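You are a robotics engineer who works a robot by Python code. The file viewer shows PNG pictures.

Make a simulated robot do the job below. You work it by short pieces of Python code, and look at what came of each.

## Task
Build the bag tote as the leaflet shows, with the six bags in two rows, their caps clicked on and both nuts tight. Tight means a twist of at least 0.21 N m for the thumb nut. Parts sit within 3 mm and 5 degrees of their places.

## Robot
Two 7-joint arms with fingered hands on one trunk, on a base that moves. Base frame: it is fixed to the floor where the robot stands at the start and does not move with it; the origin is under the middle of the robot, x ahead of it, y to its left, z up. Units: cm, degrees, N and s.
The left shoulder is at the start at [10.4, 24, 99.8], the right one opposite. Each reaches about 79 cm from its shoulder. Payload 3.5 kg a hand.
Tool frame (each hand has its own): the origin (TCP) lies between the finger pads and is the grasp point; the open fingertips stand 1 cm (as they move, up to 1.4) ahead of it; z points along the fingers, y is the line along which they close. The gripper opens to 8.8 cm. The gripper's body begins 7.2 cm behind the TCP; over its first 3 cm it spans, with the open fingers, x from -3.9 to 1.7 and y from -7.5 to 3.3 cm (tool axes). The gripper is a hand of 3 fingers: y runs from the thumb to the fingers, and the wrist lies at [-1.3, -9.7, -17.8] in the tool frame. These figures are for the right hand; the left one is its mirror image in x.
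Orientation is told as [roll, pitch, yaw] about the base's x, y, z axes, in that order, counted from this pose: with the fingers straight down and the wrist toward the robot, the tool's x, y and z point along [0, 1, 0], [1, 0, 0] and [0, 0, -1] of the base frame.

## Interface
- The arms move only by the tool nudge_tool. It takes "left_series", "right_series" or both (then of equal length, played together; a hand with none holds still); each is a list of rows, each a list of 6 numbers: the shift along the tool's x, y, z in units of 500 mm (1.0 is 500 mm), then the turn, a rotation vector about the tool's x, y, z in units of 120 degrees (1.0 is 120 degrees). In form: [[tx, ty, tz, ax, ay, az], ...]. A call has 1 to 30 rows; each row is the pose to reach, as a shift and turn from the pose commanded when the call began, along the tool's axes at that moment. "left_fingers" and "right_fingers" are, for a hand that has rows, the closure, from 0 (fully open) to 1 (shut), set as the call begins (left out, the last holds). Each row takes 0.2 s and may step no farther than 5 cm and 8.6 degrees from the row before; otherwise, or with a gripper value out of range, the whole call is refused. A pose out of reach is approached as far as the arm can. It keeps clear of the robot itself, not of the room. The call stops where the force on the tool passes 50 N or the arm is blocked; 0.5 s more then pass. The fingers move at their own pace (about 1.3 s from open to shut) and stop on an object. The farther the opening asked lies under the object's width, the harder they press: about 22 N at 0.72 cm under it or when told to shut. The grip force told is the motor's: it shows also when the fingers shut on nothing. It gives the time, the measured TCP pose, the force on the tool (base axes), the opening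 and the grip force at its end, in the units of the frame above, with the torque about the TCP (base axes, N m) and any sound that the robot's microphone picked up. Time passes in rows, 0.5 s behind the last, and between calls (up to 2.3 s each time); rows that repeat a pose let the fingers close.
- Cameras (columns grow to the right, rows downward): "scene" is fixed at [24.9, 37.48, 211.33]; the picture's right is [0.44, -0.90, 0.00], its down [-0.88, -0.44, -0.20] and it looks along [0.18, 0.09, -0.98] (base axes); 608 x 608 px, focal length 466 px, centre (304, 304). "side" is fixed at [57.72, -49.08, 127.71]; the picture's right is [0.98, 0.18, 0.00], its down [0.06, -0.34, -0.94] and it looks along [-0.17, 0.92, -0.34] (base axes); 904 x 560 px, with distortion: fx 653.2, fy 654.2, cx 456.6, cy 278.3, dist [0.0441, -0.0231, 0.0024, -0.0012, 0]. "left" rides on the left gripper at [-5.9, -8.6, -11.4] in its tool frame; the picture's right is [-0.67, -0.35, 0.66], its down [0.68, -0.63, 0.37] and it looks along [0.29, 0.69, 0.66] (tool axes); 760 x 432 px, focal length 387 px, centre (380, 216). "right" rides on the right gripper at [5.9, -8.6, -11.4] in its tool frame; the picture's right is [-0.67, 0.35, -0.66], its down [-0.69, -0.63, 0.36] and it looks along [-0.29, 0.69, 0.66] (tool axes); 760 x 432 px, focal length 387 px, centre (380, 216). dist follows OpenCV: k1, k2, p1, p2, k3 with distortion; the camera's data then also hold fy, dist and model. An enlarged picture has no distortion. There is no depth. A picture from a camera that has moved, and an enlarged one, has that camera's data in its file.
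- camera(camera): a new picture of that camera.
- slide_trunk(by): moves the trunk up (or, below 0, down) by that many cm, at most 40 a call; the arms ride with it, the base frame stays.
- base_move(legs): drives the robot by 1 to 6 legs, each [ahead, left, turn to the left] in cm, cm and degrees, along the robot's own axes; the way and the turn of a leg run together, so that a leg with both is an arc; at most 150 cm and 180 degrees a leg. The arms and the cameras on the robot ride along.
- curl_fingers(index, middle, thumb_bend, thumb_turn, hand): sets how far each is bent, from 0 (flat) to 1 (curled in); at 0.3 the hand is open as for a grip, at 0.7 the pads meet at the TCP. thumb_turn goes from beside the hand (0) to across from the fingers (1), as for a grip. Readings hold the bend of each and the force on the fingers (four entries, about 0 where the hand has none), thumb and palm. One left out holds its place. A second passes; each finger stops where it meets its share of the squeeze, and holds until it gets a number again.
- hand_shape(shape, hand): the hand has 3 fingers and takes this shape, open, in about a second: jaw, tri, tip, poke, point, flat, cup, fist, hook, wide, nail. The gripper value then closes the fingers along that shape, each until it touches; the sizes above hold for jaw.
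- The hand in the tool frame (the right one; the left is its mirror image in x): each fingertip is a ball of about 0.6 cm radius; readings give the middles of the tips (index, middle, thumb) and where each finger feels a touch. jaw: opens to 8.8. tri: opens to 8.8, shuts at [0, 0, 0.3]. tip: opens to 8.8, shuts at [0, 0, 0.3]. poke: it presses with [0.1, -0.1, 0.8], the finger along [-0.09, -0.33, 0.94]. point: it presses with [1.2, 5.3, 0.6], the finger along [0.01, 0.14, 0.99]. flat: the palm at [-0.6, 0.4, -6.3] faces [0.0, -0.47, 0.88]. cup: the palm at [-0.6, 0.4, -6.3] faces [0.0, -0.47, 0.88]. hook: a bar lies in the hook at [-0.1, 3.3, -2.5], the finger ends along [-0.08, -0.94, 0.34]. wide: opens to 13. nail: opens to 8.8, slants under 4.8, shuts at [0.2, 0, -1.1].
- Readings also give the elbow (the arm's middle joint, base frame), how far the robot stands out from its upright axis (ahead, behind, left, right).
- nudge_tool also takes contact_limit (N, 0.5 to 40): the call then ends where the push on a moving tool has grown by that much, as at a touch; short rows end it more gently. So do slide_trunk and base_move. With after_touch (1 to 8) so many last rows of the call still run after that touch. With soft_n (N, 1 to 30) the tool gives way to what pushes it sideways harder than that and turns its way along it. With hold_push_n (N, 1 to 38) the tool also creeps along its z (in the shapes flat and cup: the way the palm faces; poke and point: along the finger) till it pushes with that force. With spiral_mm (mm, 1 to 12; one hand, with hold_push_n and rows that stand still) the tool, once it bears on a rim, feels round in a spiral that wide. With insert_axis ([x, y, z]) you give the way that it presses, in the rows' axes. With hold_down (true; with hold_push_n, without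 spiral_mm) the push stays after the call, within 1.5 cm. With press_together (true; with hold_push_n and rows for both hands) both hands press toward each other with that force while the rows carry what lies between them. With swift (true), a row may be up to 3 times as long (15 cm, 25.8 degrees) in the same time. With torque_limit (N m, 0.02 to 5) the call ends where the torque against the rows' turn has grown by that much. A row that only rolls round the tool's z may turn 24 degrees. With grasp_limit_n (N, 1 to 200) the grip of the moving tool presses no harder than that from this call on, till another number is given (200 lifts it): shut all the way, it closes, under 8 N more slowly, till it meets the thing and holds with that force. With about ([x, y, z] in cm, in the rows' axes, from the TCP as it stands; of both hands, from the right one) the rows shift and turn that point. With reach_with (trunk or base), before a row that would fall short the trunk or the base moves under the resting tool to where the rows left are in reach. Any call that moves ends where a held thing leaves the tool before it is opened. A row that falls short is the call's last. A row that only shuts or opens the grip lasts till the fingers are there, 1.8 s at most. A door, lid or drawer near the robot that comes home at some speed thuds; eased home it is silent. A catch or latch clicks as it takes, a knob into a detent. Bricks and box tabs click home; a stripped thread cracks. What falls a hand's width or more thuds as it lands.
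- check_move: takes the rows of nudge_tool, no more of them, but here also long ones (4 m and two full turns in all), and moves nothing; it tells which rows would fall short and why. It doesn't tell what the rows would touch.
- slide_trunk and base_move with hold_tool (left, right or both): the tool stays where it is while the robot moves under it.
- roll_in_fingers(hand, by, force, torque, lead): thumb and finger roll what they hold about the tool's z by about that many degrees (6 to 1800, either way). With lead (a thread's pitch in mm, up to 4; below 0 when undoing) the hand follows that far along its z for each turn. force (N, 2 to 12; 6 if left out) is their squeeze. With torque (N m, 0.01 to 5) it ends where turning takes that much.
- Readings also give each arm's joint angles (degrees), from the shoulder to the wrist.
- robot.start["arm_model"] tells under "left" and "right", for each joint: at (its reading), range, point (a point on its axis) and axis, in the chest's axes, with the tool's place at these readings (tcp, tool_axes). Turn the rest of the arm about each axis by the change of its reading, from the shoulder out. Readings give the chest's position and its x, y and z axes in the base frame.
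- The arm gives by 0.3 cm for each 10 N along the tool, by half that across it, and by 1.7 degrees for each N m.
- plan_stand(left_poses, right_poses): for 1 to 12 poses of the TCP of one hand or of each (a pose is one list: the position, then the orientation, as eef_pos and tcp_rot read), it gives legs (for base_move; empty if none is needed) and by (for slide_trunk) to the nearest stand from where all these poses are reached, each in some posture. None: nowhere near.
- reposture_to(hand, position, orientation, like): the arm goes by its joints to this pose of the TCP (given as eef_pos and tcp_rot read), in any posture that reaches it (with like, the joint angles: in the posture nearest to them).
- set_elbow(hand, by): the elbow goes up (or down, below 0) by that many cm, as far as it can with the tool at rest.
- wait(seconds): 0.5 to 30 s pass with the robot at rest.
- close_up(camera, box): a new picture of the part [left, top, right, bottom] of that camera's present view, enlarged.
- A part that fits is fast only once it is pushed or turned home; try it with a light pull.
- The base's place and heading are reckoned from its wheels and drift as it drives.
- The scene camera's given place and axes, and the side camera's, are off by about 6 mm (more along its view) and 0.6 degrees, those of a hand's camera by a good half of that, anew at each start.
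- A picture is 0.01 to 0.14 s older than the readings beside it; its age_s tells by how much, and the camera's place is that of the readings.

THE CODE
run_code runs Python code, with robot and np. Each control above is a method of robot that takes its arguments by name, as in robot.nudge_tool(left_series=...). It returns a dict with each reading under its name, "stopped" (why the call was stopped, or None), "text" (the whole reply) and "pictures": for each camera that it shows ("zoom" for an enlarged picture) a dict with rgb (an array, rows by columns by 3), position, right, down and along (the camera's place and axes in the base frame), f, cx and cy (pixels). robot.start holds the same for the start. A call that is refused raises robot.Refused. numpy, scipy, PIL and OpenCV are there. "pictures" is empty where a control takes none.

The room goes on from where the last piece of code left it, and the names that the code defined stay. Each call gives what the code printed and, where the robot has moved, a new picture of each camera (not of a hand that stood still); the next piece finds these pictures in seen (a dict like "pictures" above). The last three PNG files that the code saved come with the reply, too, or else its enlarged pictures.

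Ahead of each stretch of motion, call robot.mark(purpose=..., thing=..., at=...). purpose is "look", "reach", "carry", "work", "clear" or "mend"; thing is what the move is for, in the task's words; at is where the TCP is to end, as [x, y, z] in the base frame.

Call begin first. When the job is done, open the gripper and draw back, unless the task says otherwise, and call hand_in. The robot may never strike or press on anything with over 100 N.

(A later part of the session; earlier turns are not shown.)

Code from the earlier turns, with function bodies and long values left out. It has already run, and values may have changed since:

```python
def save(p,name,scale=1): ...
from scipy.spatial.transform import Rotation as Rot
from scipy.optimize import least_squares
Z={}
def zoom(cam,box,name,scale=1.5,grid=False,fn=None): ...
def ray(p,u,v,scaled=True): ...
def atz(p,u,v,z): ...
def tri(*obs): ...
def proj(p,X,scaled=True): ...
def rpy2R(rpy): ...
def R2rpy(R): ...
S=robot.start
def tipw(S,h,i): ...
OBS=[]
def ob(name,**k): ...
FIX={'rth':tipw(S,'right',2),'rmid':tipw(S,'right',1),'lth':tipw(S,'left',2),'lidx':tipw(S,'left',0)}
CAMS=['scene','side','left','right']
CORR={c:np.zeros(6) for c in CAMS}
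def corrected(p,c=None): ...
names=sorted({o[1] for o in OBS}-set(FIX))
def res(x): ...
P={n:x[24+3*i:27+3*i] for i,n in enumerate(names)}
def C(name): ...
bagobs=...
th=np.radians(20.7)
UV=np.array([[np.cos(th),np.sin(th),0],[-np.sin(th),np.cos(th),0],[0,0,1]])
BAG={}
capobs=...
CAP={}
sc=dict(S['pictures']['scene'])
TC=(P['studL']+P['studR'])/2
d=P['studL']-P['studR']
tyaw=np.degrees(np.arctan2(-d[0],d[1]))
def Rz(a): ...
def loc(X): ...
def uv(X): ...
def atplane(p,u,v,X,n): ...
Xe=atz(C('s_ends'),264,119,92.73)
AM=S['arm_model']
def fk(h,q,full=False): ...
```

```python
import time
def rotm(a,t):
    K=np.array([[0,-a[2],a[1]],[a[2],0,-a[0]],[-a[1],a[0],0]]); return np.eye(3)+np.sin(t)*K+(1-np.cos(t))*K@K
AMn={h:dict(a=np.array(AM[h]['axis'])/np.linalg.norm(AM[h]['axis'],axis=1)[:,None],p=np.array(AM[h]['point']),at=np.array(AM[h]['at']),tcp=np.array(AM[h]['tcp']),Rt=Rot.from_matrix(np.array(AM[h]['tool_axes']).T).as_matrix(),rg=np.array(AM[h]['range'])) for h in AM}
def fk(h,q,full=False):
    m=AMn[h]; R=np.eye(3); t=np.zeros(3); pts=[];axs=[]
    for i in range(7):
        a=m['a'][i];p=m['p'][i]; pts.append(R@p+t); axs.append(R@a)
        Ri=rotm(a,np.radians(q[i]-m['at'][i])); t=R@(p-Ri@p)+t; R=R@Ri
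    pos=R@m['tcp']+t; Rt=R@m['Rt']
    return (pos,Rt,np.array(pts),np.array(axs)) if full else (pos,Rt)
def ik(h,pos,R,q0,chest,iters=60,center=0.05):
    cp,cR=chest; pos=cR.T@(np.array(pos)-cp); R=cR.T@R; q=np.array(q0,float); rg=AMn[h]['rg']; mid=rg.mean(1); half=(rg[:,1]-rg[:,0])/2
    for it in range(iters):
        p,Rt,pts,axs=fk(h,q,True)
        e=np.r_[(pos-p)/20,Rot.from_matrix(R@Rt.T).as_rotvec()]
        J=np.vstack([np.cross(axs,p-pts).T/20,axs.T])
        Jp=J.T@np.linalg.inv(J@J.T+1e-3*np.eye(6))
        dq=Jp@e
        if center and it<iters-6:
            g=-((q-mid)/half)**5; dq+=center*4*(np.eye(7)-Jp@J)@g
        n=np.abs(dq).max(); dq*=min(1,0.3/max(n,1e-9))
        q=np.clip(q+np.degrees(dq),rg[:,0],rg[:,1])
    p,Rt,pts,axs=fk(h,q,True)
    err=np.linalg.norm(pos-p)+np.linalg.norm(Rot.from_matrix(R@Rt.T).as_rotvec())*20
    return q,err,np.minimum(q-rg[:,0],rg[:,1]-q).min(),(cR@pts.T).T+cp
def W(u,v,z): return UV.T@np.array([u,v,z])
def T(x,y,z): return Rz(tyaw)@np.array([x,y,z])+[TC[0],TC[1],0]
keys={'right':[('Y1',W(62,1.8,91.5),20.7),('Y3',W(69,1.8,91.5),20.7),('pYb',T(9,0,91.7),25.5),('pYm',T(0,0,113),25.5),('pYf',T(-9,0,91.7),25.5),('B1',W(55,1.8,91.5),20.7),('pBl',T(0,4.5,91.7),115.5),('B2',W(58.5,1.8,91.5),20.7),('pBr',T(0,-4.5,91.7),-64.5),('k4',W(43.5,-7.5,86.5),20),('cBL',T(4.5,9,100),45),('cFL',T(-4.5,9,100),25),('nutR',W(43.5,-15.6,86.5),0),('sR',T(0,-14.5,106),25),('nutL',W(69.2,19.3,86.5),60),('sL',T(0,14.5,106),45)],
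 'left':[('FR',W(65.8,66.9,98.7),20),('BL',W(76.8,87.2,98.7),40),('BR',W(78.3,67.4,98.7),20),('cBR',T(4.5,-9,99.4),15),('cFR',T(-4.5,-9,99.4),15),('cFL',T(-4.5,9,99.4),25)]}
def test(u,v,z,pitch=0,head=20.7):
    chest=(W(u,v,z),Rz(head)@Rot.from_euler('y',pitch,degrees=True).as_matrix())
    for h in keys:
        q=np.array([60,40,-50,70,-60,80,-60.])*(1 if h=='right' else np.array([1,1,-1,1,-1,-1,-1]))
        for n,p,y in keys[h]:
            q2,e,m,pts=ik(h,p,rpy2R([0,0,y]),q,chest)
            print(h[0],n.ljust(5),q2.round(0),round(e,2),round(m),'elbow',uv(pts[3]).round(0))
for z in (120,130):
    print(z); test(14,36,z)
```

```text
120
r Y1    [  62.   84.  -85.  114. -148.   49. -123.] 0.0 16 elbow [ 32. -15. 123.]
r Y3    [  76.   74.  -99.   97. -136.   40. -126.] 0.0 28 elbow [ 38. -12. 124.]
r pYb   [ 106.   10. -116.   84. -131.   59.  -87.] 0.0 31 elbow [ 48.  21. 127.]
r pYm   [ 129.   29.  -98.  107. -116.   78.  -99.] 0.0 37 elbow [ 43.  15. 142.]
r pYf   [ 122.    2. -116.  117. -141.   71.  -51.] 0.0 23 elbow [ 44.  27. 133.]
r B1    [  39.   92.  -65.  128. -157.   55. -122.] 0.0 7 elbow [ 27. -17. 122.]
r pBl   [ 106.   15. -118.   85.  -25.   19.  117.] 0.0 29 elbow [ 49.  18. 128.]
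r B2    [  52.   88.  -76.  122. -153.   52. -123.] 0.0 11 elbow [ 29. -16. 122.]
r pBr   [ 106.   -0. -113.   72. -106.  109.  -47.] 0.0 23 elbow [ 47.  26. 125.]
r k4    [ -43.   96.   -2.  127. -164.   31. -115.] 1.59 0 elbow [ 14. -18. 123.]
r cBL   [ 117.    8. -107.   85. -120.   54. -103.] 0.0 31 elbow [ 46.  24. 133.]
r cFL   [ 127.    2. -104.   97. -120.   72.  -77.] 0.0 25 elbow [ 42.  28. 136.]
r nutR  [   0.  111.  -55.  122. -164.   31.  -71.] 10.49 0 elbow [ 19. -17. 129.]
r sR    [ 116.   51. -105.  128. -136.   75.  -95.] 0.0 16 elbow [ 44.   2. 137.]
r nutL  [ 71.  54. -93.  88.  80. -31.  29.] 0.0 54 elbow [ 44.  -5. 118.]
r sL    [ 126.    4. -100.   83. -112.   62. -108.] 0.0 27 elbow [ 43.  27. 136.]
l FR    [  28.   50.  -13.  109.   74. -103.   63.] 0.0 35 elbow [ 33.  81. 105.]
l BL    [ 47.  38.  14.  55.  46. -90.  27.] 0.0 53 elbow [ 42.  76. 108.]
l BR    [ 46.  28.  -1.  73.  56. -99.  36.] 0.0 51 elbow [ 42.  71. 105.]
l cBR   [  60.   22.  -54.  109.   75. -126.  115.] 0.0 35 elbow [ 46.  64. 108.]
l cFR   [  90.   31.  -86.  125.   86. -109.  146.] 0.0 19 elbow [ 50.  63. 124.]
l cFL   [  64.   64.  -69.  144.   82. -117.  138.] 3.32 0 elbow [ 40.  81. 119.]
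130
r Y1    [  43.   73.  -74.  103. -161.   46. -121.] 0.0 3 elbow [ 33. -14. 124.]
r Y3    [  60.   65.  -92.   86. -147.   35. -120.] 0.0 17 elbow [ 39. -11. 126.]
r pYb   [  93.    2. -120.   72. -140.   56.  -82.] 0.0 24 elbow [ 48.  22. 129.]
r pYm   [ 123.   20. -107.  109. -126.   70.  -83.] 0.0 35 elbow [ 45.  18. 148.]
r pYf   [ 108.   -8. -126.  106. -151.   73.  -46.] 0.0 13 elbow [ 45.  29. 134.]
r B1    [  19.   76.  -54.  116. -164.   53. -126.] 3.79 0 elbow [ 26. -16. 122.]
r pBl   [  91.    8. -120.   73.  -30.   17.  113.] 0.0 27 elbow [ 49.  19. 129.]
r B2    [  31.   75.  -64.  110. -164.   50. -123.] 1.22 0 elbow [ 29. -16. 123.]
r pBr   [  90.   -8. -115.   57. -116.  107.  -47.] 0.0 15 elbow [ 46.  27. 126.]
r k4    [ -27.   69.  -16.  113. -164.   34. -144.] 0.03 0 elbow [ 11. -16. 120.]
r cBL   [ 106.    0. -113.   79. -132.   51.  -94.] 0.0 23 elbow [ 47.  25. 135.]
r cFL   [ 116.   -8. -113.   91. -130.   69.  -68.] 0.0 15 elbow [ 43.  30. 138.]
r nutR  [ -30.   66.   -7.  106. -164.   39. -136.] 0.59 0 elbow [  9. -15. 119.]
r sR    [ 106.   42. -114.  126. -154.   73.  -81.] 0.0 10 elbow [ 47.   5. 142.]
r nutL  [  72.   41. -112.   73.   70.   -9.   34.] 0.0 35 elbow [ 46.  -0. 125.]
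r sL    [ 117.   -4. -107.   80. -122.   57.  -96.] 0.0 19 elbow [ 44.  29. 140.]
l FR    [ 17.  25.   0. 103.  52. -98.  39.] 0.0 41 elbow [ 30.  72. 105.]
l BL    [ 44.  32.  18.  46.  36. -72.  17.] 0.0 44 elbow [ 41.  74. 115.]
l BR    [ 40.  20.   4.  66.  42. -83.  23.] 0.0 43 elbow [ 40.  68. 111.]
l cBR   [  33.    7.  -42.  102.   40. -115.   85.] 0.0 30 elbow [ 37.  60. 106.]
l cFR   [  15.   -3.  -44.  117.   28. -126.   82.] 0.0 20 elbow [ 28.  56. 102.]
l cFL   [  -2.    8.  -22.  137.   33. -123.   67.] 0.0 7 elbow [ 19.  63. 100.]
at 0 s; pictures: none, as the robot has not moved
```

```python
def brief(r,hs=('left','right')):
    print('stopped:',r.get('stopped'),'| clock',r.get('clock'))
    for h in hs:
        print(h,r[h+'_eef_pos'],r[h+'_tcp_rot'],'F',r[h+'_ft_force'],'T',r[h+'_ft_torque'],'w',r[h+'_width'],'g',r[h+'_gripper_force'],'q',r[h+'_joint angles'],'el',r[h+'_elbow'])
    ex=[l for l in r['text'].split('\n') if not l.startswith(('left_','right_','clock','trunk travel','robot x','stands out','chest'))]
    if ex: print('  >>',' | '.join(ex))
robot.mark(purpose='reach',thing='yellow divider',at=[63.95,26.1,91.4])
r=robot.slide_trunk(by=22,hold_tool='both'); print(r['text']); ST=r
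```

```text
clock: 1.8
left_eef_pos: [37.32, 41.79, 115.62]
left_tcp_rot: [-0.2, 0.1, 0.0]
left_ft_force: [0.6, -0.2, -0.2]
left_ft_torque: [0.01, 0.02, -0.03]
left_width: 8.77
left_gripper_force: 0.0
left_shape: jaw
left_bend: [0.3, 0.3, 0.3, 0.97]
left_finger forces: [0.0, 0.0, 0.0, 0.1, 0.1, 0.0]
left_fingertips: [[-0.46, 4.83, 0.19], [0.86, 4.99, 0.41], [0.03, -5.0, 0.1]]
left_joint angles: [-7.8, 97.2, 68.7, 111.7, 141.8, -122.0, 69.8]
left_elbow: [9.02, 53.79, 114.11]
right_eef_pos: [34.15, 3.46, 119.8]
right_tcp_rot: [-0.1, 0.2, 0.0]
right_ft_force: [0.3, 0.9, 0.3]
right_ft_torque: [0.03, 0.0, 0.01]
right_width: 8.76
right_gripper_force: 0.0
right_shape: jaw
right_bend: [0.3, 0.3, 0.3, 0.97]
right_finger forces: [0.0, 0.0, 0.0, 0.0, 0.1, 0.0]
right_fingertips: [[0.52, 4.84, 0.17], [-0.92, 5.0, 0.27], [0.02, -5.05, 0.13]]
right_joint angles: [152.2, 44.7, -74.4, 107.3, -111.5, 117.4, -122.3]
right_elbow: [27.15, -26.63, 135.47]
right hand out of reach, approached as far as the arm can: row 1
trunk travel left (down, up): [-16.8, 28.6]
robot x, y, heading: [-0.19, 0.03, 0.0]
stands out: [43.7, 23.1, 60.4, 31.7]
chest position: [3.69, 0.22, 108.82]
chest axes: [[0.9763, -0.0004, -0.2163], [0.0, 1.0, -0.0016], [0.2163, 0.0016, 0.9763]]
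at 2 s; pictures: scene, side
```

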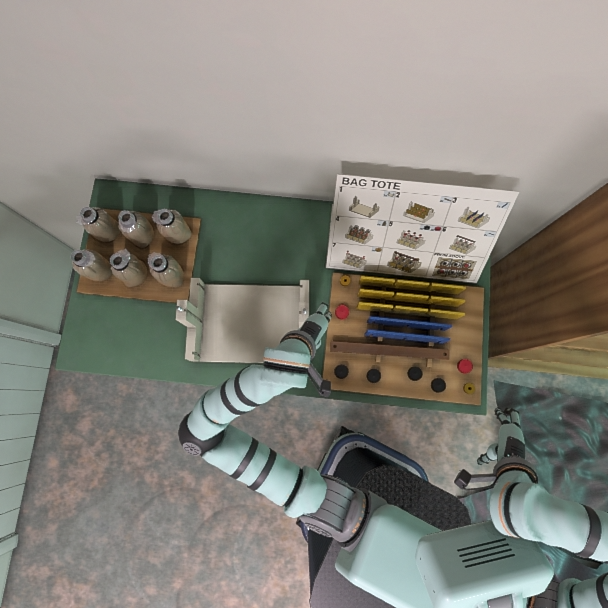

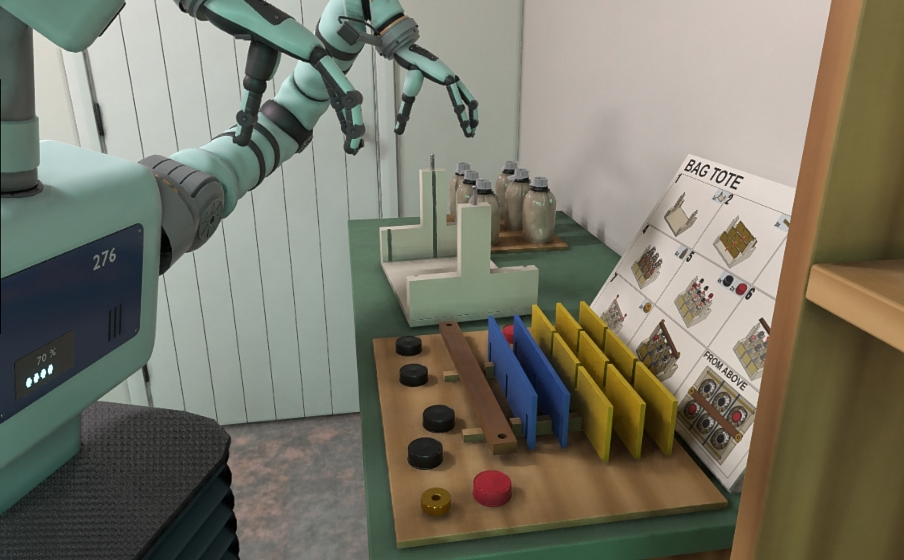

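```python
r=robot.slide_trunk(by=13,hold_tool='left'); print(r['text']); ST=r
```

```text
clock: 4.4
left_eef_pos: [37.26, 41.9, 115.7]
left_tcp_rot: [-0.2, 0.1, 0.0]
left_ft_force: [-0.1, -0.1, 0.3]
left_ft_torque: [-0.01, 0.01, 0.0]
left_width: 8.77
left_gripper_force: 0.1
left_shape: jaw
left_bend: [0.3, 0.3, 0.3, 0.97]
left_finger forces: [0.1, 0.0, 0.0, 0.1, 0.1, 0.0]
left_fingertips: [[-0.46, 4.83, 0.19], [0.86, 4.99, 0.41], [0.03, -5.0, 0.1]]
left_joint angles: [-9.8, 87.6, 38.3, 122.6, 113.0, -95.7, 58.2]
left_elbow: [3.62, 54.21, 122.38]
right_eef_pos: [34.19, 3.64, 132.82]
right_tcp_rot: [-0.1, 0.0, 0.1]
right_ft_force: [-0.1, 0.6, 0.7]
right_ft_torque: [0.03, -0.01, 0.01]
right_width: 8.76
right_gripper_force: 0.0
right_shape: jaw
right_bend: [0.3, 0.3, 0.3, 0.97]
right_finger forces: [0.0, 0.0, 0.0, 0.0, 0.0, 0.0]
right_fingertips: [[0.52, 4.84, 0.17], [-0.92, 5.0, 0.27], [0.02, -5.05, 0.13]]
right_joint angles: [146.4, 44.0, -84.5, 103.7, -104.5, 103.5, -122.3]
right_elbow: [21.32, -26.57, 150.19]
trunk travel left (down, up): [-29.8, 15.6]
robot x, y, heading: [-0.19, 0.03, 0.0]
stands out: [43.6, 23.0, 60.8, 31.3]
chest position: [-0.86, 0.2, 122.22]
chest axes: [[0.9977, -0.0001, -0.0682], [0.0, 1.0, -0.0016], [0.0682, 0.0016, 0.9977]]
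at 4 s; pictures: scene, right, side
```

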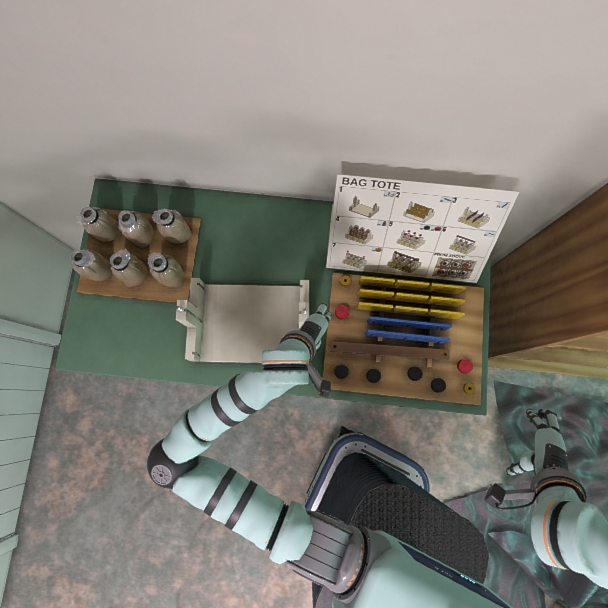

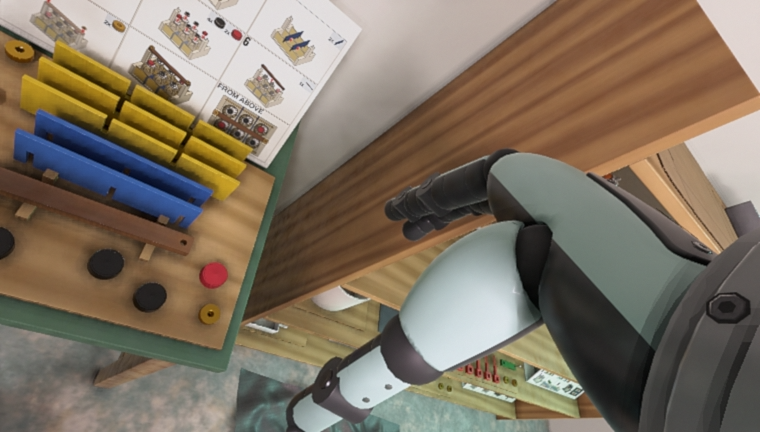

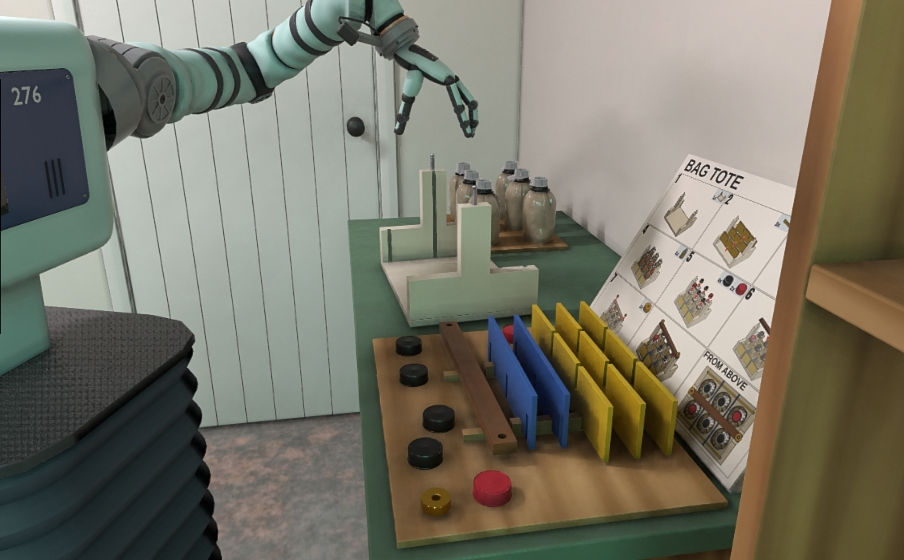

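```python
sc=dict(seen['scene']); sc['cam']='scene'; Z['scene1']=sc
for u,v in [(2,607),(20,530),(40,440),(55,375)]: print('door foot',uv(atz(C('scene1'),u,v,0)))
sd=dict(seen['side']); sd['cam']='side'; Z['side1']=sd
for u,v in [(205,427),(355,414)]: print('door foot side',uv(atz(C('side1'),u,v,0)))
print('knob',uv(atplane(C('side1'),355,127,W(0,120,0),UV[1])))
print('bellows',tri((C('scene1'),385,485),(C('side1'),187,325)))
for u,v in [(428,480),(345,430),(390,445)]: print('base',atz(C('scene1'),u,v,22))
for u,v in [(337,174),(519,191),(326,268),(479,284)]: print('leaflet ray z=85/110',uv(atz(C('scene1'),u,v,85.3)),uv(atz(C('scene1'),u,v,110)))
print('leaflet top left',uv(tri((C('scene1'),337,174),(C('side1'),690,154))[0]))
test(12.3,33,122.2,3.9)
```

```text
door foot [-59.9  142.04   0.  ]
door foot [-30.32 141.26   0.  ]
door foot [  6.57 140.75   0.  ]
door foot [ 34.96 140.11   0.  ]
door foot side [-16.44 142.39   0.  ]
door foot side [ 35.53 141.61   0.  ]
knob [ 40.75 120.   104.58]
bellows (array([15.  , 12.5 , 97.16]), [0.41, 0.41])
base [ 18.25 -17.82  22.  ]
base [20.68 18.76 22.  ]
base [23.46  0.62 22.  ]
leaflet ray z=85/110 [101.41  24.35  85.3 ] [ 88.72  24.81 110.  ]
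leaflet ray z=85/110 [101.48 -28.54  85.3 ] [ 88.78 -17.73 110.  ]
leaflet ray z=85/110 [72.73 24.84 85.3 ] [ 65.65  25.2  110.  ]
leaflet ray z=85/110 [ 72.52 -17.89  85.3 ] [ 65.48  -9.16 110.  ]
leaflet top left [ 88.11  24.79 111.41]
r Y1    [  67.   78.  -88.  111. -153.   51. -118.] 0.0 11 elbow [ 34. -17. 123.]
r Y3    [  79.   69. -100.   93. -139.   41. -121.] 0.0 25 elbow [ 39. -13. 124.]
r pYb   [ 106.    5. -115.   71. -128.   58.  -93.] 0.0 28 elbow [ 46.  20. 126.]
r pYm   [ 131.   23.  -99.   99. -116.   77. -100.] 0.0 39 elbow [ 42.  15. 142.]
r pYf   [ 122.   -1. -117.  108. -139.   70.  -56.] 0.0 22 elbow [ 43.  25. 133.]
r B1    [  48.   85.  -71.  126. -163.   59. -119.] 0.0 1 elbow [ 28. -19. 122.]
r pBl   [ 104.   11. -115.   74.  -35.   25.  120.] 0.0 32 elbow [ 47.  17. 126.]
r B2    [  59.   82.  -80.  119. -158.   55. -118.] 0.0 6 elbow [ 31. -18. 122.]
r pBr   [ 105.   -7. -113.   56. -110.  113.  -55.] 0.0 16 elbow [ 44.  25. 124.]
r k4    [ -26.   81.   -8.  127. -164.   45. -136.] 0.04 0 elbow [ 11. -21. 117.]
r cBL   [ 117.    2. -107.   73. -117.   54. -109.] 0.0 25 elbow [ 44.  23. 131.]
r cFL   [ 127.   -3. -106.   86. -120.   73.  -82.] 0.0 20 elbow [ 41.  27. 135.]
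r nutR  [ -32.   83.   -2.  120. -164.   47. -120.] 1.0 0 elbow [ 11. -21. 119.]
r sR    [ 119.   44. -107.  122. -136.   73.  -92.] 0.0 22 elbow [ 44.   3. 139.]
r nutL  [ 74.  47. -92.  81.  80. -30.  29.] 0.0 55 elbow [ 44.  -5. 118.]
r sL    [ 125.   -2. -100.   71. -111.   62. -113.] 0.0 21 elbow [ 41.  27. 134.]
l FR    [  29.   44.   -4.  103.   70. -102.   51.] 0.0 41 elbow [ 31.  76. 104.]
l BL    [ 58.  41.  16.  36.  41. -76.  15.] 0.0 34 elbow [ 42.  72. 113.]
l BR    [ 51.  28.   4.  64.  52. -92.  26.] 0.0 51 elbow [ 41.  67. 107.]
l cBR   [  51.   19.  -41.  109.   65. -127.  100.] 0.0 35 elbow [ 41.  61. 104.]
l cFR   [  23.  -13.  -30.  124.   36. -146.   77.] 0.0 10 elbow [27. 48. 95.]
l cFL   [  44.   64.  -48.  144.   76. -118.  122.] 0.23 0 elbow [ 34.  80. 113.]
at 4 s; pictures: none, as the robot has not moved
```

```python
r=robot.base_move(legs=[[0,17,20.7],[8.8,18.6,0]]); print(r['text']); ST=r
print(uv(np.r_[r['robot x, y, heading'][:2],0]))
```

```text
clock: 7.8
left_eef_pos: [17.89, 89.9, 115.67]
left_tcp_rot: [-0.1, 0.2, 21.6]
left_ft_force: [-0.6, 0.9, 0.0]
left_ft_torque: [-0.03, 0.04, 0.01]
left_width: 8.77
left_gripper_force: 0.1
left_shape: jaw
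left_bend: [0.3, 0.3, 0.3, 0.97]
left_finger forces: [0.1, 0.1, 0.1, 0.0, 0.0, 0.0]
left_fingertips: [[-0.46, 4.83, 0.19], [0.86, 4.99, 0.41], [0.03, -5.0, 0.1]]
left_joint angles: [-9.8, 87.7, 38.5, 122.6, 113.1, -95.8, 58.3]
left_elbow: [-18.01, 88.52, 122.46]
right_eef_pos: [28.99, 52.84, 132.91]
right_tcp_rot: [-0.2, 0.0, 21.5]
right_ft_force: [-0.6, 0.6, -0.2]
right_ft_torque: [0.01, -0.02, -0.03]
right_width: 8.76
right_gripper_force: 0.0
right_shape: jaw
right_bend: [0.3, 0.3, 0.3, 0.97]
right_finger forces: [0.0, 0.0, 0.1, 0.0, 0.0, 0.0]
right_fingertips: [[0.52, 4.84, 0.17], [-0.92, 5.0, 0.27], [0.02, -5.05, 0.13]]
right_joint angles: [146.5, 44.1, -84.5, 103.8, -104.5, 103.5, -122.3]
right_elbow: [28.17, 20.35, 150.2]
trunk travel left (down, up): [-29.8, 15.7]
robot x, y, heading: [-1.01, 36.85, 21.5]
stands out: [43.7, 24.6, 61.0, 31.1]
chest position: [-2.11, 37.03, 122.12]
chest axes: [[0.9281, 0.3659, -0.0689], [-0.367, 0.9302, -0.0033], [0.0629, 0.0284, 0.9976]]
[12.08 34.83  0.  ]
at 8 s; pictures: scene, right, left, side
```

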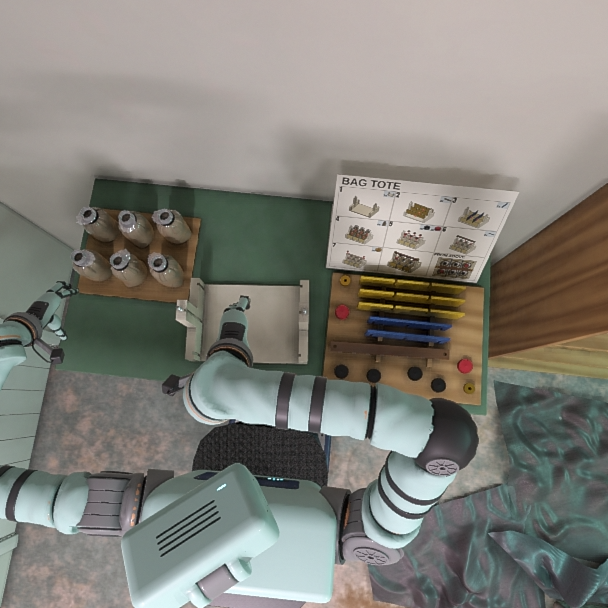

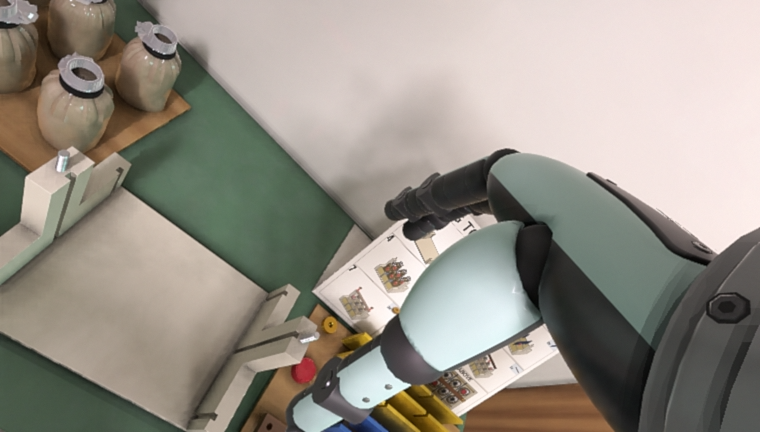

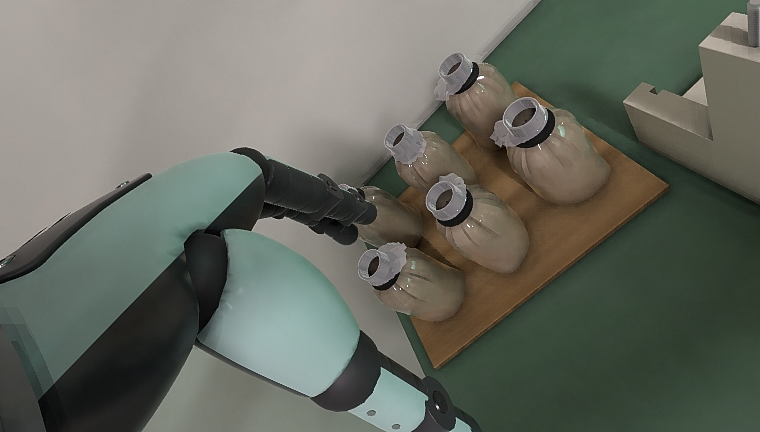

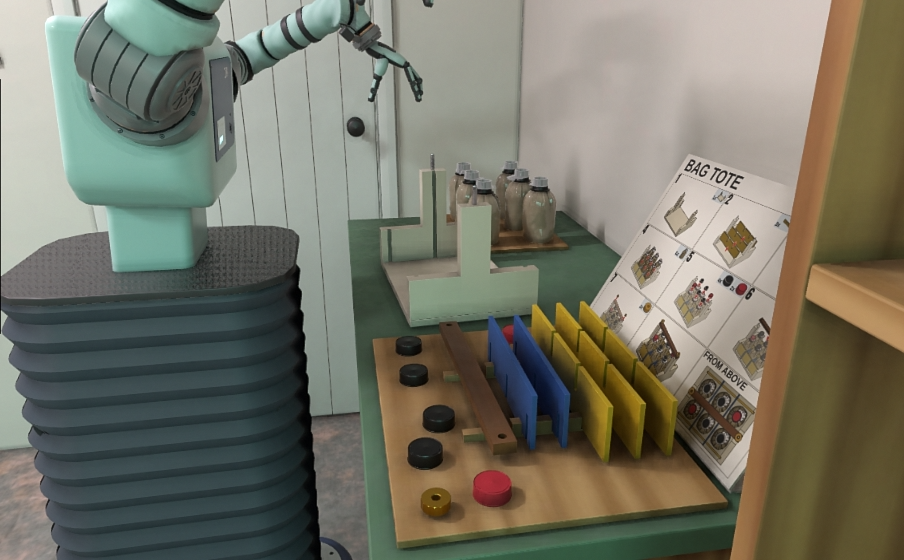

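```python
zoom('right',[0,130,350,432],'r2_tote',2)
zoom('left',[420,0,760,230],'l2',2)
zoom('side',[350,20,450,110],'s2_hand',1.2)
S2=ST
```

```text
at 8 s; pictures: r2_tote.png, l2.png, s2_hand.png
```

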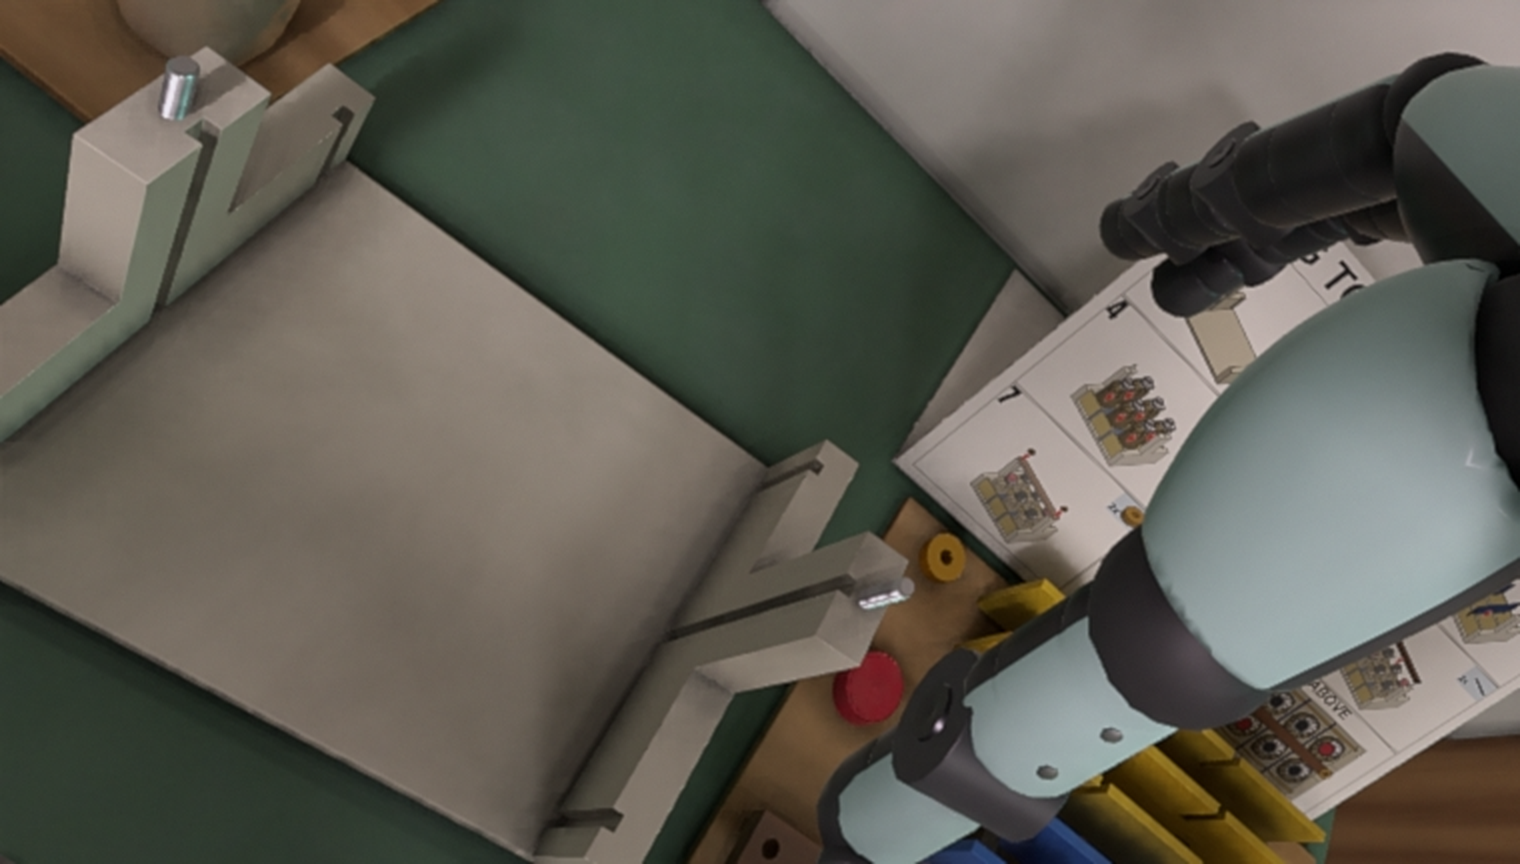

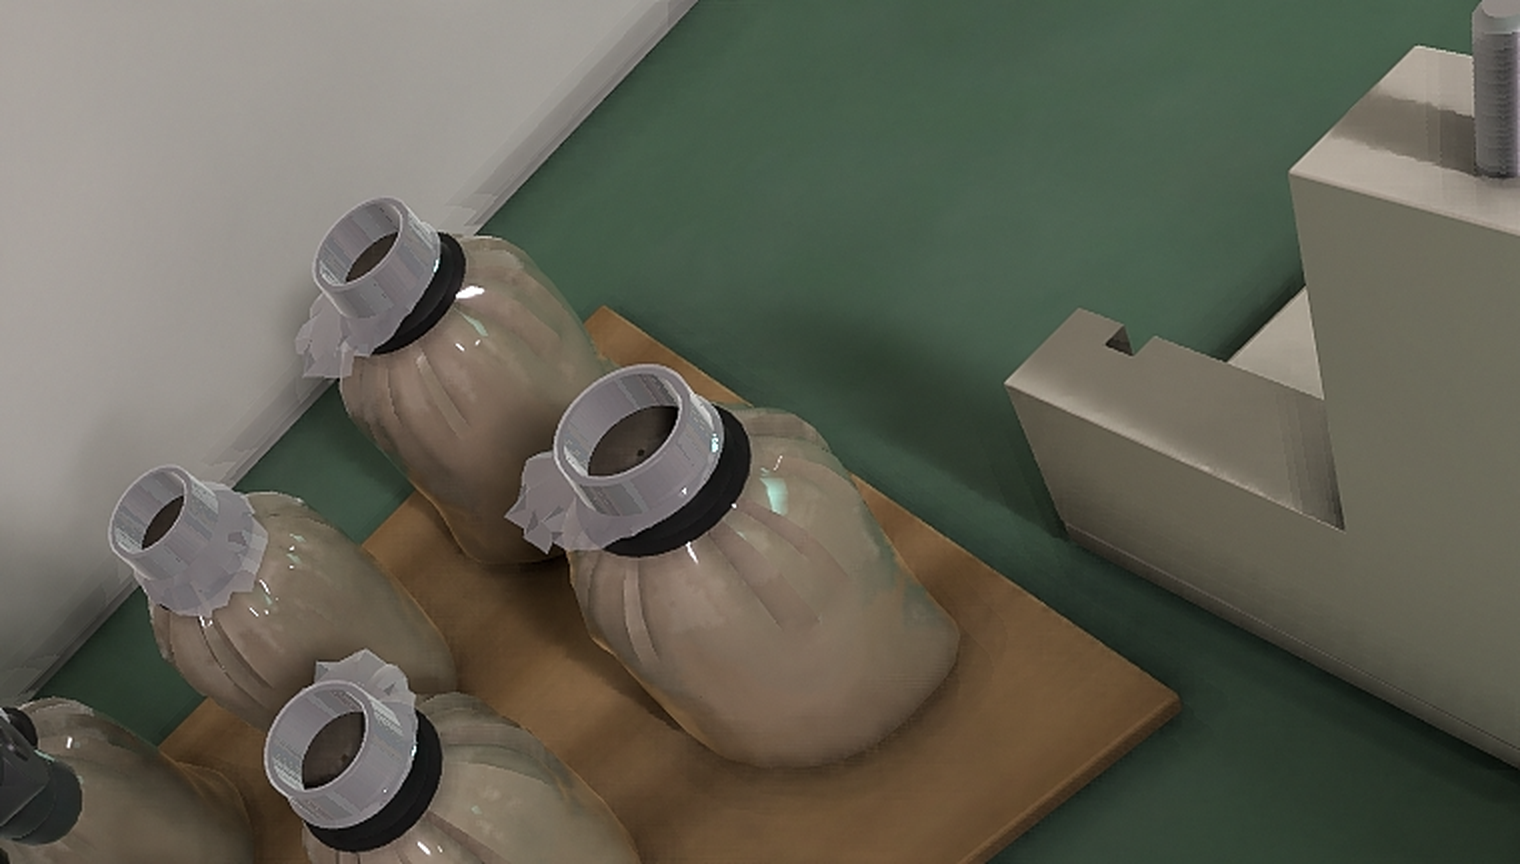

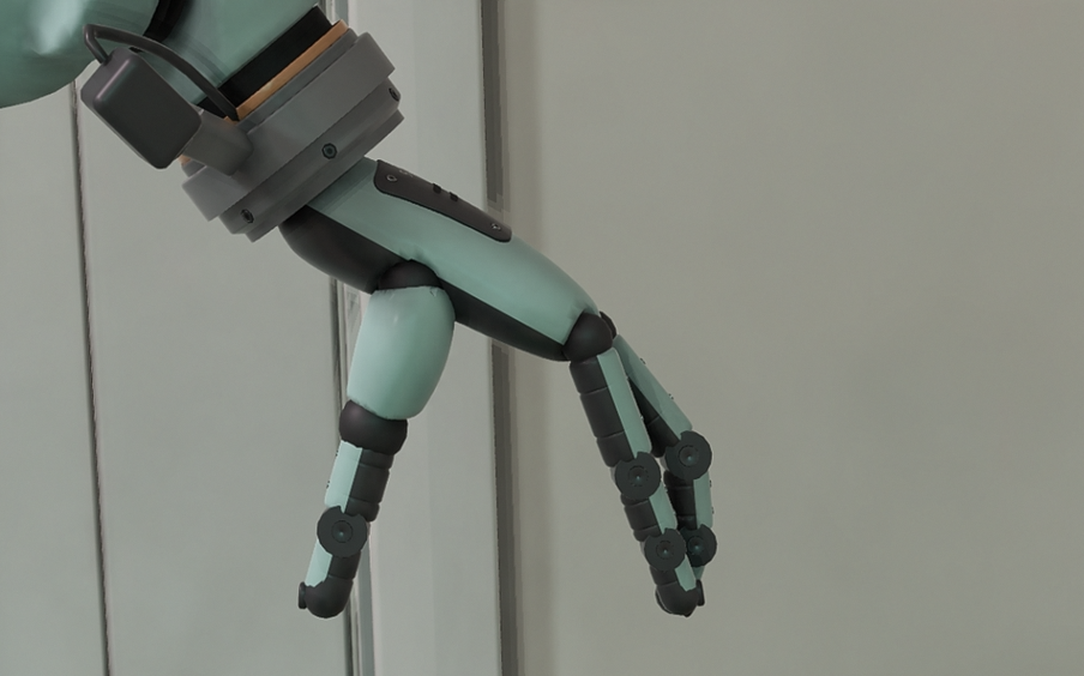

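```python
for k in Z: Z[k].setdefault('ep',1)
for k in ('r2_tote','l2'): Z[k]['ep']=2
ob('studL',r2_tote=(182,67)); ob('studR',r2_tote=(903,588))
ob('pLof',r2_tote=(74,134)); ob('pLif',r2_tote=(147,184)); ob('pLib',r2_tote=(270,96),l2=(1418,46)); ob('pLob',r2_tote=(206,47),l2=(1290,174),c_gL1=(98,508))
ob('wLob',r2_tote=(331,64),l2=(1005,384),c_gL1=(346,111)); ob('wLib',r2_tote=(375,98),l2=(1081,309),c_gL1=(503,112))
ob('pLib',c_gL1=(272,511)); ob('pLif',c_gL1=(246,872),s_gL=(709,139)); ob('pLof',c_gL1=(70,868),s_gL=(694,126))
ob('wRib',r2_tote=(828,440),c_gR1=(372,151)); ob('wRob',r2_tote=(859,465),c_gR1=(531,153))
ob('pRib',r2_tote=(867,531),c_gR1=(351,551)); ob('pRob',r2_tote=(908,563),c_gR1=(526,556)); ob('pRif',r2_tote=(817,635)); ob('pRof',r2_tote=(859,666))
ob('bRof',r2_tote=(736,694)); ob('bLif',r2_tote=(119,302),s_gL=(716,503)); ob('bLob',l2=(1345,531)); ob('fLib',r2_tote=(348,160),c_gL1=(598,224))
ob('nutL',r2_tote=(946,557)); ob('trBL',r2_tote=(910,497)); ob('holeL',r2_tote=(771,848)); ob('Y3L',r2_tote=(1046,580))
for k,(a,b) in bagobs.items(): ob('bag'+k,c_bags=a,s_tote=b)
ob('bagFR',l2=(620,424)); ob('bagBR',l2=(361,244)); ob('bagBM',l2=(152,513)); ob('bagFM',l2=(318,736))
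for k,(a,b) in capobs.items(): ob('cap'+k,c_tray=a,s_tray=b)
ob('capr1',c_tray=(115,322),l_tray=(1010,577),r2_tote=(871,684))
FIXEP={k:1 for k in FIX}
FIX['lth2']=tipw(S2,'left',2); FIX['lidx2']=tipw(S2,'left',0); FIXEP.update(lth2=2,lidx2=2)
ob('lth2',s2_hand=(326,598)); ob('lidx2',s2_hand=(676,596))
DR=np.zeros(3)
def drift(X,d,vec=False):
    c=np.array([0,37,0.]); 
    return Rz(d[2])@X if vec else Rz(d[2])@(X-c)+c+[d[0],d[1],0]
def corrected(p,c=None,d=None):
    c=CORR[p['cam']] if c is None else c; d=DR if d is None else d
    M=np.stack([p['right'],p['down'],p['along']],1)
    M2=M@Rot.from_rotvec(np.radians(c[3:6])).as_matrix(); pos=np.array(p['position'])+M@c[:3]
    if p['cam'] in ('scene','side') or p.get('ep',2)==1: M2=Rz(d[2])@M2; pos=drift(pos,d)
    q=dict(p); q['position']=pos; q['right'],q['down'],q['along']=M2.T
    return q
TP=np.array([36.04,60.1,25.5,86.44,92.98,103.99,106.96,10.57,13.25,15.5,2.37,14.5])
def tote_local(n,t):
    zf,zw,zp,zs,D,Li,Lo,Pw,Ls=t[3:]
    if n.startswith('stud'): return np.array([0,Ls*(1 if n[4]=='L' else -1),zs])
    k,s,io,fb=n; s=1 if s=='L' else -1; fb=1 if fb=='b' else -1
    return np.array([fb*(Pw if k in 'pb' else D),s*(Li if io=='i' else Lo),dict(p=zp,w=zw,b=zw,f=zf)[k]])
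def istote(n): return n.startswith('stud') or (len(n)==4 and n[0] in 'pwbf' and n[1] in 'LR')
def tote_pt(n,t): return Rz(t[2])@tote_local(n,t)+[t[0],t[1],0]
LEVEL=[['holeL','holeR'],['nutR','nutL'],['trFR','trBR','trBL'],['Y1R','Y2R','Y3R','Y1L','Y2L','Y3L','B1R','B2R','B1L','B2L'],['bag'+k for k in bagobs],['cap'+k for k in CAP]]
def BA():
    global DR,TP,P
    names=sorted(n for n in {o[1] for o in OBS}-set(FIX) if not istote(n))
    X0=[tri(*[(C(p),u,v) for p,m,u,v in OBS if m==n])[0] for n in names]
    pics={o[0] for o in OBS}
    def unpack(x):
        Cc={c:x[6*i:6*i+6] for i,c in enumerate(CAMS)}; d=x[24:27]; t=x[27:39]
        Pp={n:x[39+3*i:42+3*i] for i,n in enumerate(names)}
        for n in FIX: Pp[n]=drift(FIX[n],d) if FIXEP[n]==1 else FIX[n]
        for o in OBS:
            if istote(o[1]) and o[1] not in Pp: Pp[o[1]]=tote_pt(o[1],t)
        return Cc,d,t,Pp
    def res(x):
        Cc,d,t,Pp=unpack(x); Q={k:corrected(Z[k],Cc[Z[k]['cam']],d) for k in pics}; r=[]
        for p,n,u,v in OBS:
            q=Q[p]; dist=np.linalg.norm(Pp[n]-q['position']); pxcm=q['f']*q['scale']/dist
            sig=np.hypot(1.2,pxcm*(0.08 if n in FIX else 0.035 if q['cam'] in('left','right') else 0.015))
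            r+=list((proj(q,Pp[n])-[u,v])/sig)
        for c in CAMS: r+=list(Cc[c]/(np.array([.4,.4,.7,.4,.4,.4]) if c in('scene','side') else np.array([.22,.22,.4,.22,.22,.22])))
        r+=list(d/1.5)
        for L in LEVEL:
            z=np.array([Pp[n][2] for n in L]); r+=list((z-z.mean())/0.03)
        return np.array(r)
    sol=least_squares(res,np.concatenate([CORR[c] for c in CAMS]+[DR,TP]+X0),loss='soft_l1',max_nfev=25)
    Cc,DR,TP,P=unpack(sol.x); CORR.update(Cc); r=res(sol.x)
    for c in CAMS: print(c,CORR[c])
    print('drift',DR,'tote',TP,'cost',sol.cost,len(r))
    print([(o[:2],r[2*i:2*i+2].round(1)) for i,o in enumerate(OBS) if np.abs(r[2*i:2*i+2]).max()>1.8])
    cov=np.linalg.inv(sol.jac.T@sol.jac); print('sd tote',np.sqrt(np.diag(cov))[27:31])
t0=time.time(); BA(); print(time.time()-t0)
for n in sorted(P):
    if not istote(n): print(n,P[n])
```

```text
scene [-0.53  0.26 -0.03 -0.19 -0.18 -0.17]
side [-0.04 -0.42 -0.03 -0.16 -0.34 -0.09]
left [ 0.08 -0.47  0.57  0.1  -0.07 -0.15]
right [ 0.18 -0.22 -0.49  0.   -0.32  0.02]
drift [-0.01 -0.07  0.28] tote [ 35.96  60.16  25.66  86.62  93.12 104.1  107.03  10.55  13.22  15.47   2.36  14.49] cost 66.9249184385045 382
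[(('s_tote', 'pRib'), array([-2.4, -0.1])), (('c_tote', 'fLif'), array([0.5, 1.8])), (('r_tray', 'Y1R'), array([0.6, 1.9])), (('s_hands', 'lidx'), array([-1. ,  2.4])), (('r2_tote', 'pRif'), array([-1.9,  0.4])), (('r2_tote', 'fLib'), array([-1.9, -0.8])), (('r2_tote', 'Y3L'), array([-1.6,  1.9])), (('c_bags', 'bagFR'), array([-2.1, -1.5])), (('c_bags', 'bagFM'), array([ 0. , -2.5])), (('l2', 'bagFR'), array([ 1.9, -0.1])), (('l2', 'bagFM'), array([1.8, 1.3])), (('l_tray', 'capr1'), array([-1.7,  1.8])), (('r2_tote', 'capr1'), array([2.9, 1.6]))]
sd tote [0.12 0.14 0.13 0.14]
16.786654949188232
B1L [47.15 31.44 92.84]
B1R [54.68 11.73 92.84]
B2L [50.51 32.35 92.84]
B2R [58.01 12.67 92.84]
Y1L [52.7  36.49 92.85]
Y1R [62.37 11.02 92.84]
Y2L [55.93 37.75 92.84]
Y2R [65.63 12.23 92.84]
Y3L [59.21 38.99 92.84]
Y3R [68.89 13.47 92.85]
bagBL [ 40.86 108.52  99.65]
bagBM [44.38 99.25 99.63]
bagBR [49.28 90.69 99.64]
bagFL [ 30.07 104.42  99.64]
bagFM [33.63 95.1  99.65]
bagFR [37.82 85.85 99.65]
capk1 [35.29 32.74 87.45]
capk2 [38.13 24.59 87.45]
capk3 [43.54 15.16 87.45]
capk4 [43.56  8.41 87.45]
capr1 [49.71 39.51 87.44]
capr2 [51.31  4.17 87.45]
holeL [40.31 37.14 88.41]
holeR [51.49 10.39 88.41]
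lidx [ 42.15  41.49 115.46]
lidx2 [ 22.55  91.25 115.46]
lth [ 32.31  41.93 115.55]
lth2 [ 13.23  88.09 115.59]
nutL [58.01 42.6  87.4 ]
nutR [46.44  0.84 87.4 ]
rmid [ 39.35   2.74 119.75]
rth [ 29.3    3.63 119.91]
trBL [58.88 46.64 85.82]
trBR [73.78  7.58 85.83]
trFR [43.99 -3.82 85.82]
at 8 s; pictures: none, as the robot has not moved
```

```python
from scipy.spatial.transform import Slerp
def T(x,y,z): return Rz(TP[2])@np.array([x,y,z])+[TP[0],TP[1],0]
def loc(X): return (np.array(X)-[TP[0],TP[1],0])@Rz(TP[2])
def pose(h,s=None):
    s=s or ST; return np.array(s[h+'_eef_pos'],float),rpy2R(s[h+'_tcp_rot'])
def Ry_(yaw): return rpy2R([0,0,yaw])
def path(p0,Rs,wps,vmax=4.2,wmax=7.5,blend=4.0,acc=1.3,vend=0.5,vstart=0.5,n=None):
    """wps: list of (pos,R or None). returns list of (pos,R), smooth, corners rounded"""
    ps=[np.array(p0,float)]+[np.array(w[0],float) for w in wps]; Rl=[Rs]
    for w in wps: Rl.append(Rl[-1] if w[1] is None else w[1])
    rots=Rot.from_matrix(np.array(Rl)); K=len(ps)-1
    ang=[np.degrees((rots[i].inv()*rots[i+1]).magnitude()) for i in range(K)]
    L=[max(np.linalg.norm(ps[i+1]-ps[i]),ang[i]*vmax/wmax,1e-3) for i in range(K)]
    s=np.r_[0,np.cumsum(L)]; sl=Slerp(s,rots); PS=np.array(ps)
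    lin=lambda t: np.array([np.interp(t,s,PS[:,j]) for j in range(3)])
    bl=blend if np.ndim(blend) else [blend]*K
    def at(t):
        for i in range(1,K):
            b=min(bl[i-1],L[i-1]/2 if i>1 else L[0]*0.9,L[i]/2 if i<K-1 else L[i]*0.9)
            if b>1e-6 and abs(t-s[i])<b:
                w=(t-s[i]+b)/(2*b); return (1-w)**2*lin(s[i]-b)+2*w*(1-w)*ps[i]+w*w*lin(s[i]+b)
        return lin(t)
    g=np.linspace(0,s[-1],400); v=np.minimum(vmax,np.minimum(np.sqrt(vstart**2+2*acc*g),np.sqrt(vend**2+2*acc*0.6*(s[-1]-g))))
    tt=np.r_[0,np.cumsum(np.diff(g)/((v[1:]+v[:-1])/2))]; N=n or max(1,int(np.ceil(tt[-1])))
    ts=np.interp(np.linspace(0,tt[-1],N+1)[1:],tt,g); ts[-1]=s[-1]
    return [(at(t),sl(min(t,s[-1])).as_matrix()) for t in ts]
def torows(p0,Rs,pl): return [list(map(float,np.r_[Rs.T@(p-p0)/50,np.degrees(Rot.from_matrix(Rs.T@R).as_rotvec())/120])) for p,R in pl]
def chest(s=None):
    s=s or ST; return np.array(s['chest position']),Rot.from_matrix(np.array(s['chest axes']).T).as_matrix()
def obstacles():
    O={}
    O['postL']=np.array([T(a,b,z) for a in(-2.4,0,2.4) for b in(13.2,15.5) for z in np.arange(93,104.2,1.1)]+[T(0,14.5,z) for z in(105,106,107)])
    O['postR']=np.array([T(a,-b,z) for a in(-2.4,0,2.4) for b in(13.2,15.5) for z in np.arange(93,104.2,1.1)]+[T(0,-14.5,z) for z in(105,106,107)])
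    O['leaf']=np.array([W(72.6+15.6*t,v,85.4+26.1*t) for t in np.linspace(0,1,16) for v in np.linspace(-18,25,22)])
    return O
def segd(Pn,a,b):
    t=np.clip((Pn-a)@(b-a)/max((b-a)@(b-a),1e-9),0,1); return np.linalg.norm(Pn-a-t[:,None]*(b-a),axis=1).min()
def sim(h,pl,q=None,extra=None,verbose=True):
    q=np.array(ST[h+'_joint angles'] if q is None else q,float); ch=chest(); O=obstacles(); O.update(extra or {}); sx=1 if h=='right' else -1; worst={}; mm=999; me=0
    for p,R in pl:
        q,e,m,pts=ik(h,p,R,q,ch,iters=9,center=0.03); mm=min(mm,m); me=max(me,e)
        tw=lambda x,y,z: p+R@np.array([sx*x,y,z])
        caps={'upper':(pts[1],pts[3],6),'fore':(pts[3],pts[5],5),'wrist':(pts[5],tw(-1.3,-6,-13),4.3),'cam':(tw(5.9,-8.6,-11.4),tw(6.3,-9.8,-12.6),2.3),'palm':(tw(-1,-5,-11),tw(-.5,1.5,-6.5),2.6)}
        for cn,(a,b,rad) in caps.items():
            for on,Pn in O.items():
                d=segd(Pn,a,b)-rad
                if d<worst.get((cn,on),99): worst[(cn,on)]=d
    if verbose: print('sim q',q.round(0),'margin',round(mm),'err',round(me,2),'elbow uv',uv(pts[3]).round(0),{k:round(v,1) for k,v in worst.items() if v<4})
    return q
def plan(h,wps,**k):
    p0,Rs=pose(h); pl=path(p0,Rs,wps,**k); return pl,torows(p0,Rs,pl)
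def chk(h,wps,extra=None,**k):
    pl,rows=plan(h,wps,**k); print(len(rows),'rows'); sim(h,pl,extra=extra)
    if len(rows)<=30: print(robot.check_move(**{h+'_series':rows})['text'])
def go(h,wps,fingers=None,pk=None,hold=0,quiet=False,**k):
    global ST
    pl,rows=plan(h,wps,**(pk or {})); rows+= [rows[-1]]*hold
    a={h+'_series':rows}
    if fingers is not None: a[h+'_fingers']=fingers
    ST=robot.nudge_tool(**a,**k)
    if not quiet: brief(ST,(h,))
    return ST
def grip(h,c,n=1,**k):
    global ST
    ST=robot.nudge_tool(**{h+'_series':[[0]*6]*n,h+'_fingers':c},**k); brief(ST,(h,)); print('tips',ST[h+'_fingertips'],'ff',ST[h+'_finger forces']); return ST
def plate(n):
    a,b=P[n+'L'],P[n+'R']; d=a-b; return (a+b)/2,np.degrees(np.arctan2(-d[0],d[1]))
c3,y3=plate('Y3'); print(c3,y3)
chk('right',[(c3+[0,0,12],Ry_(y3)),(c3+[0,0,2.5],None)],blend=8)
```

```text
[64.05 26.23 92.85] 20.772422727472588
19 rows
sim q [  85.   73. -103.   92. -127.   39. -130.] margin 22 err 0.0 elbow uv [ 37. -11. 127.] {}
every row is in reach
right fingertips at the last pose, as now bent (base frame): [[68.5, 28.4, 95.2], [69.1, 27.1, 95.1], [59.4, 24.4, 95.3]]
at 8 s; pictures: scene, side
```

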